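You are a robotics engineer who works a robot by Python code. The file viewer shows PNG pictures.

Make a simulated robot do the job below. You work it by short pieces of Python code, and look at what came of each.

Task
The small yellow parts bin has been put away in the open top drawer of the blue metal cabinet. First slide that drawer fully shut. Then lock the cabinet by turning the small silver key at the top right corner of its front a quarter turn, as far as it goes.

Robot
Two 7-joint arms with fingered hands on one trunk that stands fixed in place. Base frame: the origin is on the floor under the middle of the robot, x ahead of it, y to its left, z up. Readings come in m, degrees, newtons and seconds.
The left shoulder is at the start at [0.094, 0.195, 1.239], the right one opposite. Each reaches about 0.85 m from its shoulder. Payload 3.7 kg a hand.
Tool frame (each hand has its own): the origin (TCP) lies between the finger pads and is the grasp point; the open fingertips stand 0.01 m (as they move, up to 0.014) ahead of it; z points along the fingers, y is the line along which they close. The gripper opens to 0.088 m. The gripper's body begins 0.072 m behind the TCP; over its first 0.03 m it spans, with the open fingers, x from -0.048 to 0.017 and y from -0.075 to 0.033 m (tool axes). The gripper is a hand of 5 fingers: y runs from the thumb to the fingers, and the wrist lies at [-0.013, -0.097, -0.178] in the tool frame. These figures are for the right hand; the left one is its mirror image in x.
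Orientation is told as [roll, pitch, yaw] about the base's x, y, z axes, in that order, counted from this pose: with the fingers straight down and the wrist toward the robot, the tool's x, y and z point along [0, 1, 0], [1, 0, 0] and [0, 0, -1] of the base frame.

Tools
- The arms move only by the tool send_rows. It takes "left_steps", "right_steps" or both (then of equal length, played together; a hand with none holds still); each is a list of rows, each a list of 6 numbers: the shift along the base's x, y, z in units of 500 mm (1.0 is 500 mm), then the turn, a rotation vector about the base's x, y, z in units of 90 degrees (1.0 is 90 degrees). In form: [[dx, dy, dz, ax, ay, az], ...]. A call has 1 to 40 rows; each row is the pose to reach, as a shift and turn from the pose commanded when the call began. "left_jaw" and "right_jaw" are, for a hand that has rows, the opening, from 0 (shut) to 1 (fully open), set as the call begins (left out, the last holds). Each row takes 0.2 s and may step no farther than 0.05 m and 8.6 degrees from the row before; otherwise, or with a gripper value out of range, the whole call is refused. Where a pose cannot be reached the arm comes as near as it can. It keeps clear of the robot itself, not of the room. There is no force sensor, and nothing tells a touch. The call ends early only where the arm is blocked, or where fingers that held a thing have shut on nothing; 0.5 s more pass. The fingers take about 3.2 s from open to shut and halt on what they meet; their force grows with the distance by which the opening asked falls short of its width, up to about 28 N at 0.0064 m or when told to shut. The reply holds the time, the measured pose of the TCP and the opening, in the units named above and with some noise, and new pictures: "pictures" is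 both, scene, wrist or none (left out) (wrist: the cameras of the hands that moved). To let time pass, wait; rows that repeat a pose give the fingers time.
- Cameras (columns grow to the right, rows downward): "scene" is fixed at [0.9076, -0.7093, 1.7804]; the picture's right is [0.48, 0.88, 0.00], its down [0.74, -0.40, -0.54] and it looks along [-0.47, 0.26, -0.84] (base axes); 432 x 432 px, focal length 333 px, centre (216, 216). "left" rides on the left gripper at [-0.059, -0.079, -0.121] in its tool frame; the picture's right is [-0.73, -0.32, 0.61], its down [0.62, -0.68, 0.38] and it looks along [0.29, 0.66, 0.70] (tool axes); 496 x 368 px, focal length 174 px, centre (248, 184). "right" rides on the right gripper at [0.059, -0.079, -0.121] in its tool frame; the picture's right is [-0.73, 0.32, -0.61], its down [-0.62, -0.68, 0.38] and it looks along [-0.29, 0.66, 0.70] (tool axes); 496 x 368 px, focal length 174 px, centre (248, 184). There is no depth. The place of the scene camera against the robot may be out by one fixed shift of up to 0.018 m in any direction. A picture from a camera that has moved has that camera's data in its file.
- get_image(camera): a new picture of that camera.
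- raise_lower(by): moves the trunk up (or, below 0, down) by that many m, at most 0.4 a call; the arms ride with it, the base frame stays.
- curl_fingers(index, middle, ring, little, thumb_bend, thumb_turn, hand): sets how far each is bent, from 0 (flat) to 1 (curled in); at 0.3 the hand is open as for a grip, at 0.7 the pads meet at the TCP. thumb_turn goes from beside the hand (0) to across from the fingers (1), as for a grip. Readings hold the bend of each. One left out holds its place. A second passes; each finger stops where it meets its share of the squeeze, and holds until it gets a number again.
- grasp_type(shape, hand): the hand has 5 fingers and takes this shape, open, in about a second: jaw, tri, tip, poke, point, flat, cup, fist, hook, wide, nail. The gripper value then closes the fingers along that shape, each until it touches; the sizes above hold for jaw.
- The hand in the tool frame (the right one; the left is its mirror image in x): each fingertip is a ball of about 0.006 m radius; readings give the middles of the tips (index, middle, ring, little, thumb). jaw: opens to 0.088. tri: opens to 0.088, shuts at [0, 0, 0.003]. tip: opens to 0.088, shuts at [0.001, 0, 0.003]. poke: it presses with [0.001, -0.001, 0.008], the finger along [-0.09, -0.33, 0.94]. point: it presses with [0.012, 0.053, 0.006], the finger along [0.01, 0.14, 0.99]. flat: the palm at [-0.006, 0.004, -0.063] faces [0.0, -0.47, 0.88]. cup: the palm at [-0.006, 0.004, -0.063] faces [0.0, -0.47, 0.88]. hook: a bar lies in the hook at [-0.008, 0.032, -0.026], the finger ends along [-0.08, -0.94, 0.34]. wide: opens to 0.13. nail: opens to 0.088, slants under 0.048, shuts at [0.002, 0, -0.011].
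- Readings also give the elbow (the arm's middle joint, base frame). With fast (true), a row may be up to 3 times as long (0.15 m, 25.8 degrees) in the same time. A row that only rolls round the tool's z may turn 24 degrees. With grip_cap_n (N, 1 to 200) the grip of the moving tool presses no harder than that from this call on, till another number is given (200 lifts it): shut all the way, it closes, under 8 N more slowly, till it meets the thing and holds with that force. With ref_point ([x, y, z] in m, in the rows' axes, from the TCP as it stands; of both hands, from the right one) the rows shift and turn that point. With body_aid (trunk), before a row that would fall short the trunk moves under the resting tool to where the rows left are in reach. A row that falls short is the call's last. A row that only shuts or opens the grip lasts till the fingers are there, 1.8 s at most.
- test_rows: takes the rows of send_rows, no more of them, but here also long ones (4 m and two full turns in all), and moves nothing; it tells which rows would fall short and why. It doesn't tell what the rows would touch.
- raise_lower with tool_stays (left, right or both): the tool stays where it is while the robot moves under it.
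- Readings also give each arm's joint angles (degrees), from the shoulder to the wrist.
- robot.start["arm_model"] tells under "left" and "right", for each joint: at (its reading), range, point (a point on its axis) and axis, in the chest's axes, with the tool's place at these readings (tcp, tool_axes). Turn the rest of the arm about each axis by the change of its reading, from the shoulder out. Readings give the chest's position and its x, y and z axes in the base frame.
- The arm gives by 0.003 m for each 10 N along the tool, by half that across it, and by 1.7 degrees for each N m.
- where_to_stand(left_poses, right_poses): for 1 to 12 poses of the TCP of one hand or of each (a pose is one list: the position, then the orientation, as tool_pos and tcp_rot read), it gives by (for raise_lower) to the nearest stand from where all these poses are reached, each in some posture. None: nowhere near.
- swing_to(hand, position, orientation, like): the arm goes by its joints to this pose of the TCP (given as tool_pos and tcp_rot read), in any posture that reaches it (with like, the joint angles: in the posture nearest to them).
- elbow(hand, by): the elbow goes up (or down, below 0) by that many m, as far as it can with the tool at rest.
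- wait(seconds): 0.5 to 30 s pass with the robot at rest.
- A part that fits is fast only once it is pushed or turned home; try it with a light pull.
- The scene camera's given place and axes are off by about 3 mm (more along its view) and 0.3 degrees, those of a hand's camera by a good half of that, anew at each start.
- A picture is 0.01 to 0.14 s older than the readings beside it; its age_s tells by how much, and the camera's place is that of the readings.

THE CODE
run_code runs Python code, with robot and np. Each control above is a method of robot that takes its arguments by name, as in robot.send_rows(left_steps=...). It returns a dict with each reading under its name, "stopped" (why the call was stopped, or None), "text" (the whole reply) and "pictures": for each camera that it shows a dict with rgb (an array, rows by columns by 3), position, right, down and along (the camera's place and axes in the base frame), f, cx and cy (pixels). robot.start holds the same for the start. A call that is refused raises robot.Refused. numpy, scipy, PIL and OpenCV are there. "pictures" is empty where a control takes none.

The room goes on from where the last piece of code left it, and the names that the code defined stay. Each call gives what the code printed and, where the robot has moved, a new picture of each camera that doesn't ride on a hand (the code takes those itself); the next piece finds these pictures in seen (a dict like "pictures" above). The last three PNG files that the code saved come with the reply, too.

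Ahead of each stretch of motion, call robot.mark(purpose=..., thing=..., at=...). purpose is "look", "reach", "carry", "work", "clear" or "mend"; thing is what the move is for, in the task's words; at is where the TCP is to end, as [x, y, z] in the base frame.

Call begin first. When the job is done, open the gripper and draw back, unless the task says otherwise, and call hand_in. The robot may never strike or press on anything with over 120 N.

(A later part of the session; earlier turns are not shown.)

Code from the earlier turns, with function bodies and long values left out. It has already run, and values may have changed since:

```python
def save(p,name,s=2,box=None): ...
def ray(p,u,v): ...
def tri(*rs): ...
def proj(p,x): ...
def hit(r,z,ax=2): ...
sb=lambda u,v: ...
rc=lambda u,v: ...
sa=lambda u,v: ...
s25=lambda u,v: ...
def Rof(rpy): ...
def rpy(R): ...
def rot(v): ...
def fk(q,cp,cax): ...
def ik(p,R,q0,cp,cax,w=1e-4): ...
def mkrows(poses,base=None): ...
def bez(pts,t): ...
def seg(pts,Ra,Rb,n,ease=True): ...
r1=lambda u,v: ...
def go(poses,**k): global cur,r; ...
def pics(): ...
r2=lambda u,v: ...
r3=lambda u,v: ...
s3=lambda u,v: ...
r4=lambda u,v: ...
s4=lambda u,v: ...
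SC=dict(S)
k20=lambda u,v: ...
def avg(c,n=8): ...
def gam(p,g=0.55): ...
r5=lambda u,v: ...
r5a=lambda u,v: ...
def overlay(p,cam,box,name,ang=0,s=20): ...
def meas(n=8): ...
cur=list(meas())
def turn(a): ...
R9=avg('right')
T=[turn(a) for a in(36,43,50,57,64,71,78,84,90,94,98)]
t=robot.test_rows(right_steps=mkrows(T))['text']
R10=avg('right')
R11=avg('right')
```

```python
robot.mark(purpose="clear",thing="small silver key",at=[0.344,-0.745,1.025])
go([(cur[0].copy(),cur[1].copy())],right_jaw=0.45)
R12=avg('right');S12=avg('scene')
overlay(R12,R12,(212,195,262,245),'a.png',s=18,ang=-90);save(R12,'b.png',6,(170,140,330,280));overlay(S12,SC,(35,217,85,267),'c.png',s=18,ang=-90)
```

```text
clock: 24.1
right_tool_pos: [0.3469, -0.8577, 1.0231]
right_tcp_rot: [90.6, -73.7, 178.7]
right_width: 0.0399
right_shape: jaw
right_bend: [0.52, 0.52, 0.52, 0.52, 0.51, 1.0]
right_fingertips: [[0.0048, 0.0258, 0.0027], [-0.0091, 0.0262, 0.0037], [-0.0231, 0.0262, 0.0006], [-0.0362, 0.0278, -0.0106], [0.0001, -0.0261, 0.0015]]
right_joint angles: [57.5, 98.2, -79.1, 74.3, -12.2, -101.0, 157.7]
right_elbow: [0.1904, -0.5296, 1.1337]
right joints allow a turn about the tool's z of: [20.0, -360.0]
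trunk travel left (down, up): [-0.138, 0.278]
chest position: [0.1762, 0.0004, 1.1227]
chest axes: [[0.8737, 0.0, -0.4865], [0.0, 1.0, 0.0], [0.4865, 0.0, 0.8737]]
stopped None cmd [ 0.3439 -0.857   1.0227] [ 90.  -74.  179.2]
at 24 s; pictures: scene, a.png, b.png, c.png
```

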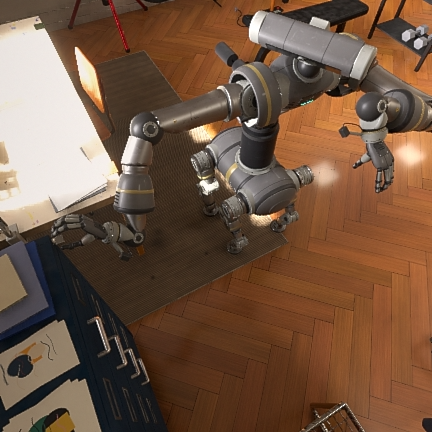

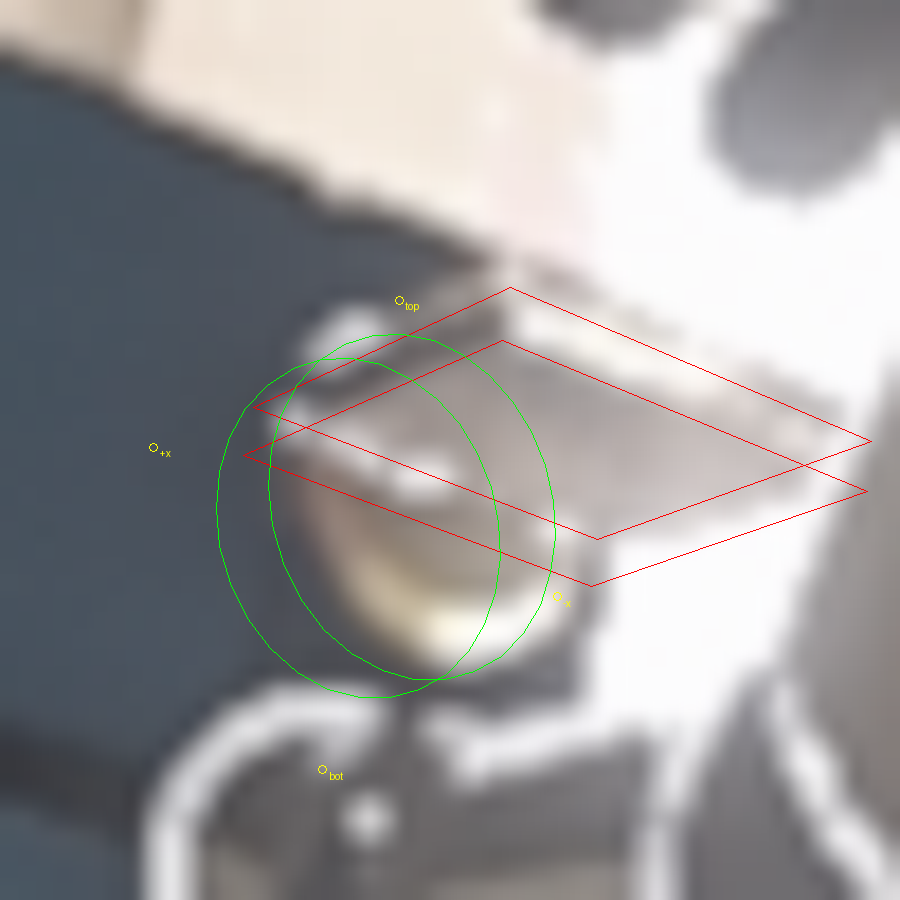

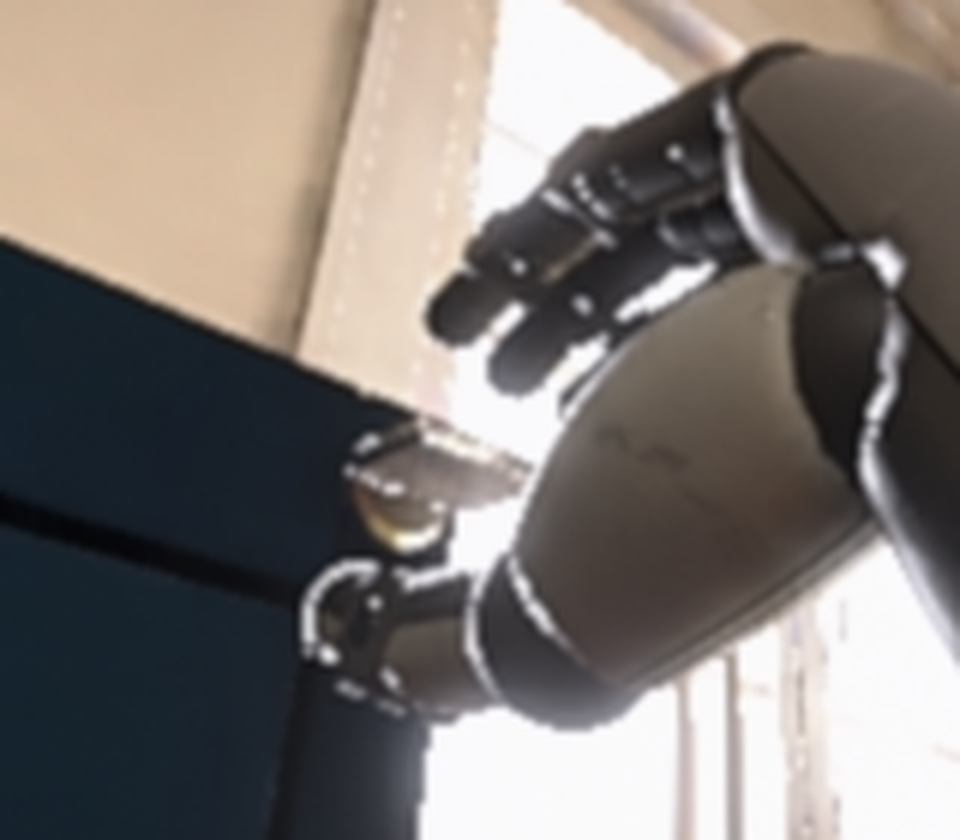

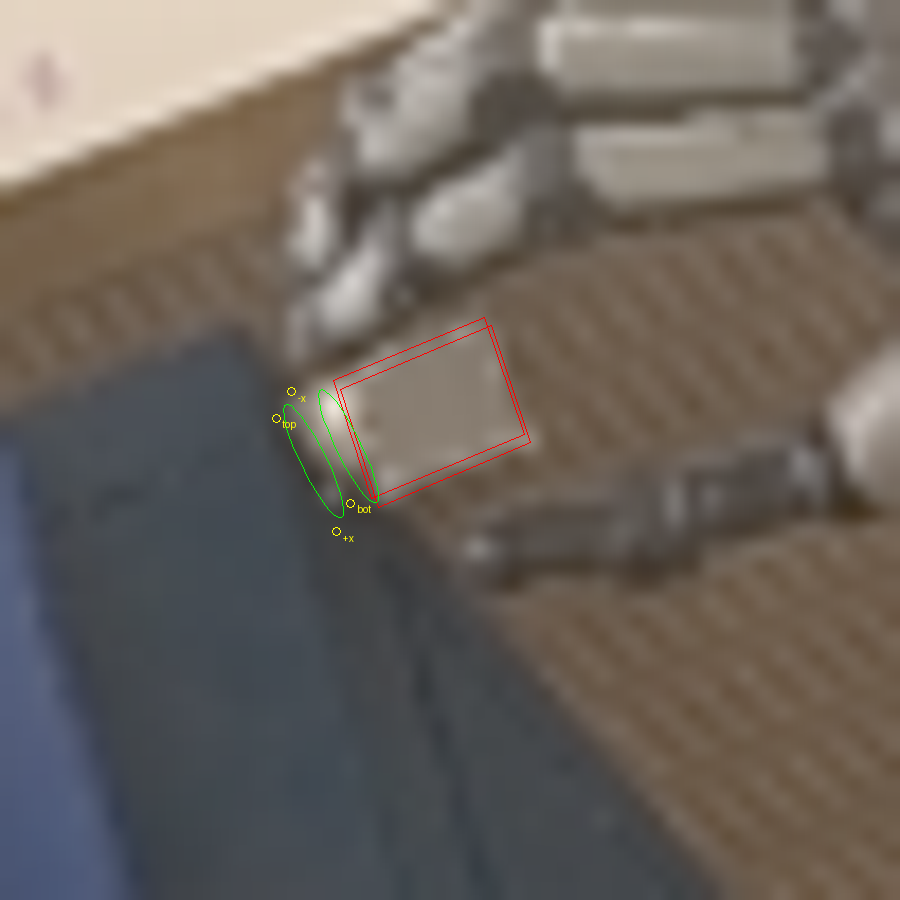

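```python
p0=cur[0].copy()
W=[(p0+[0,d,0],turn(a)[1]) for d,a in[(0.01,106),(0.026,105),(0.046,100),(0.068,93),(0.09,86),(0.11,79),(0.125,73),(0.135,70)]]
t=robot.test_rows(right_steps=mkrows(W))['text'];assert 'every row' in t,t
robot.mark(purpose="clear",thing="small silver key",at=list(W[-1][0]))
go(W,right_jaw=1.0)
R13=avg('right');S13=avg('scene')
save(R13,'a.png',2.5);save(gam(S13,0.7),'b.png',5,(0,200,200,432));overlay(S13,SC,(35,217,85,267),'c.png',s=18,ang=-90)
```

```text
clock: 26.1
right_tool_pos: [0.3444, -0.7224, 1.0234]
right_tcp_rot: [-90.7, -70.4, -0.1]
right_width: 0.0811
right_shape: jaw
right_bend: [0.31, 0.31, 0.3, 0.31, 0.35, 0.97]
right_fingertips: [[0.0051, 0.0483, 0.0036], [-0.009, 0.0487, 0.0046], [-0.023, 0.0506, 0.0002], [-0.0363, 0.0475, -0.0158], [0.0008, -0.0494, 0.0008]]
right_joint angles: [44.6, 113.0, -79.7, 112.5, -23.5, -115.5, 128.8]
right_elbow: [0.169, -0.5136, 1.2137]
right joints allow a turn about the tool's z of: [0.0, -360.0]
trunk travel left (down, up): [-0.138, 0.278]
chest position: [0.1762, 0.0004, 1.1227]
chest axes: [[0.8737, 0.0, -0.4865], [0.0, 1.0, 0.0], [0.4865, 0.0, 0.8737]]
stopped None cmd [ 0.3439 -0.722   1.0227] [-90.  -70.   -0.8]
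at 31 s; pictures: scene, a.png, b.png, c.png
```

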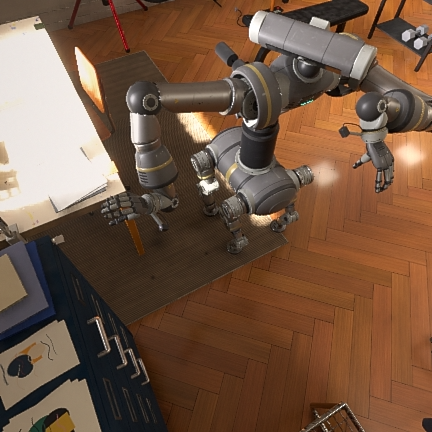

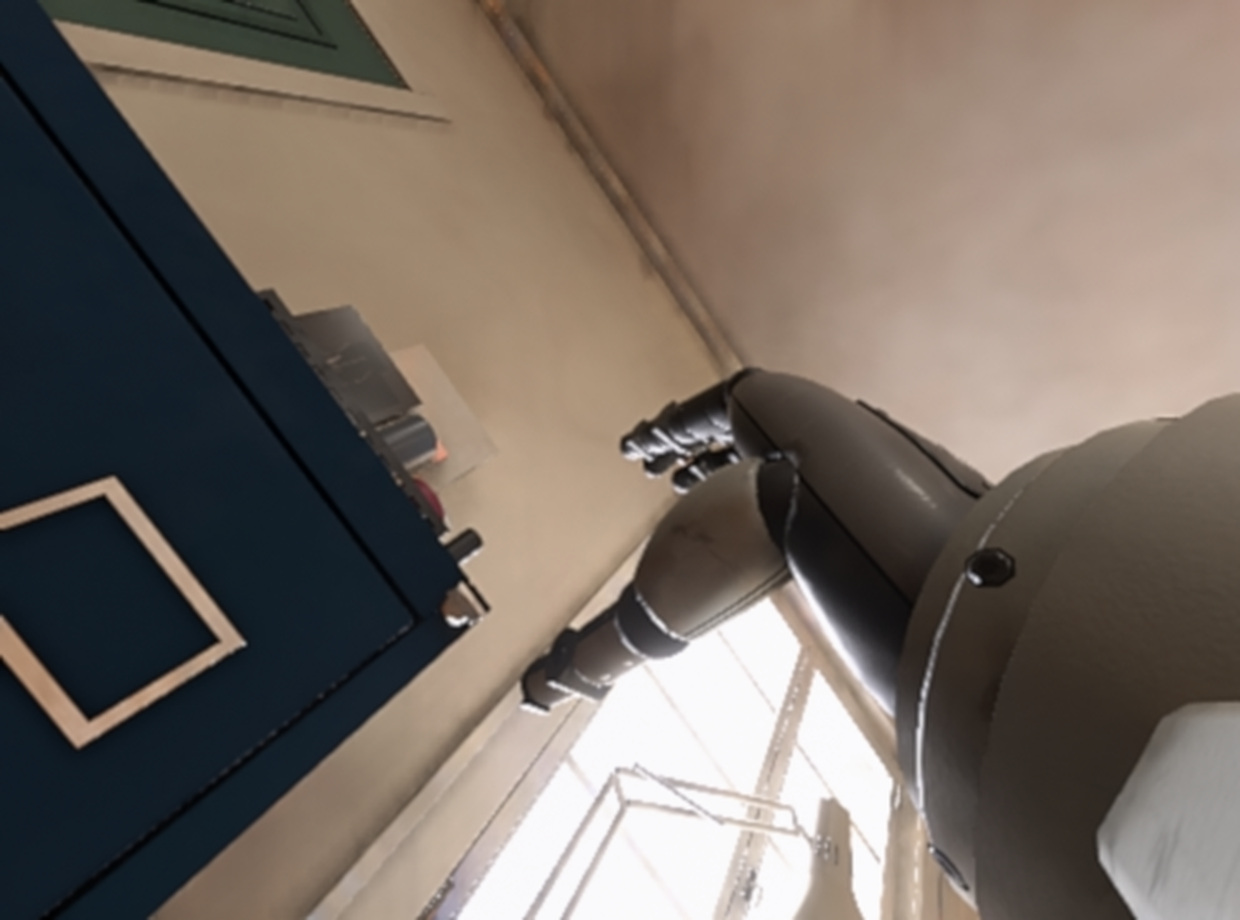

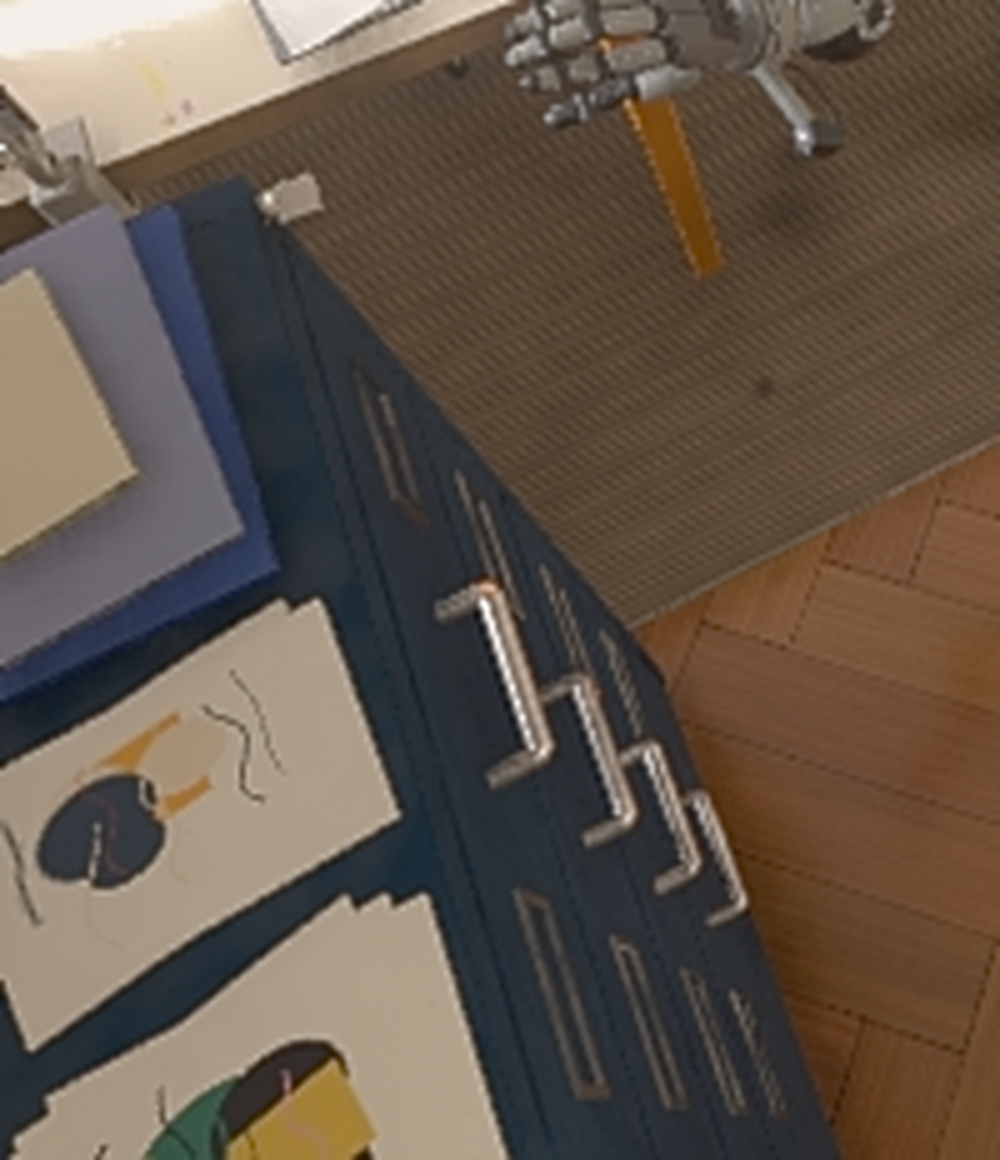

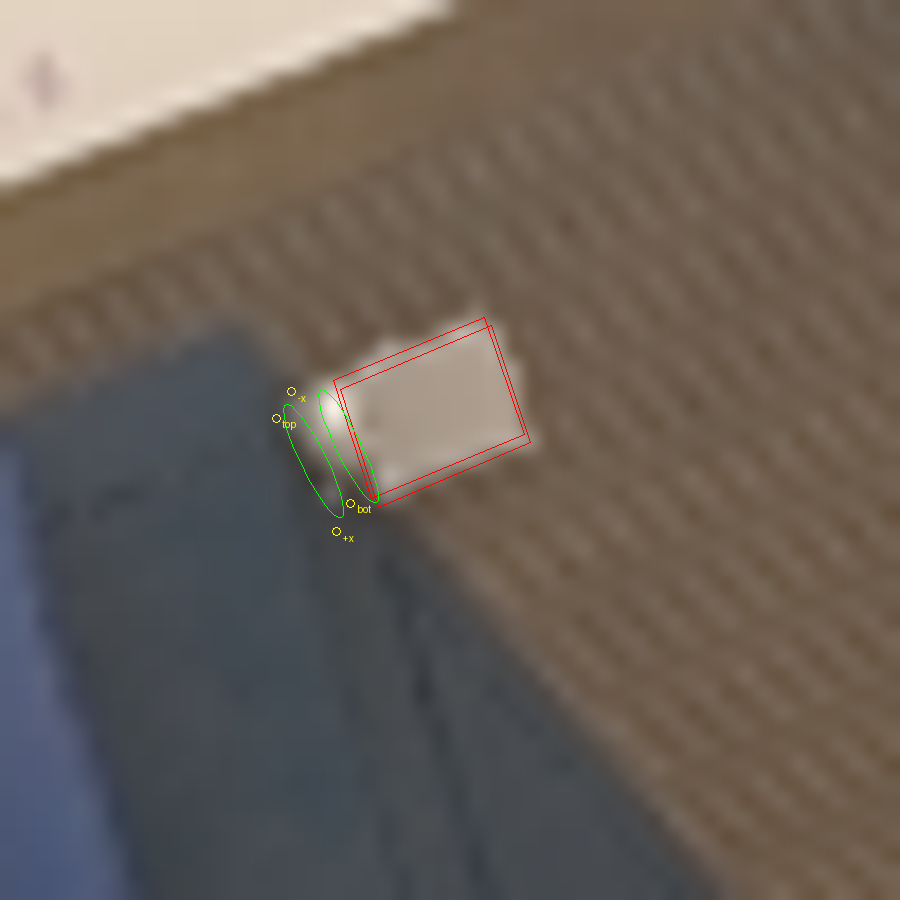

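Request:
hand_in()

```text
Handed in.
```

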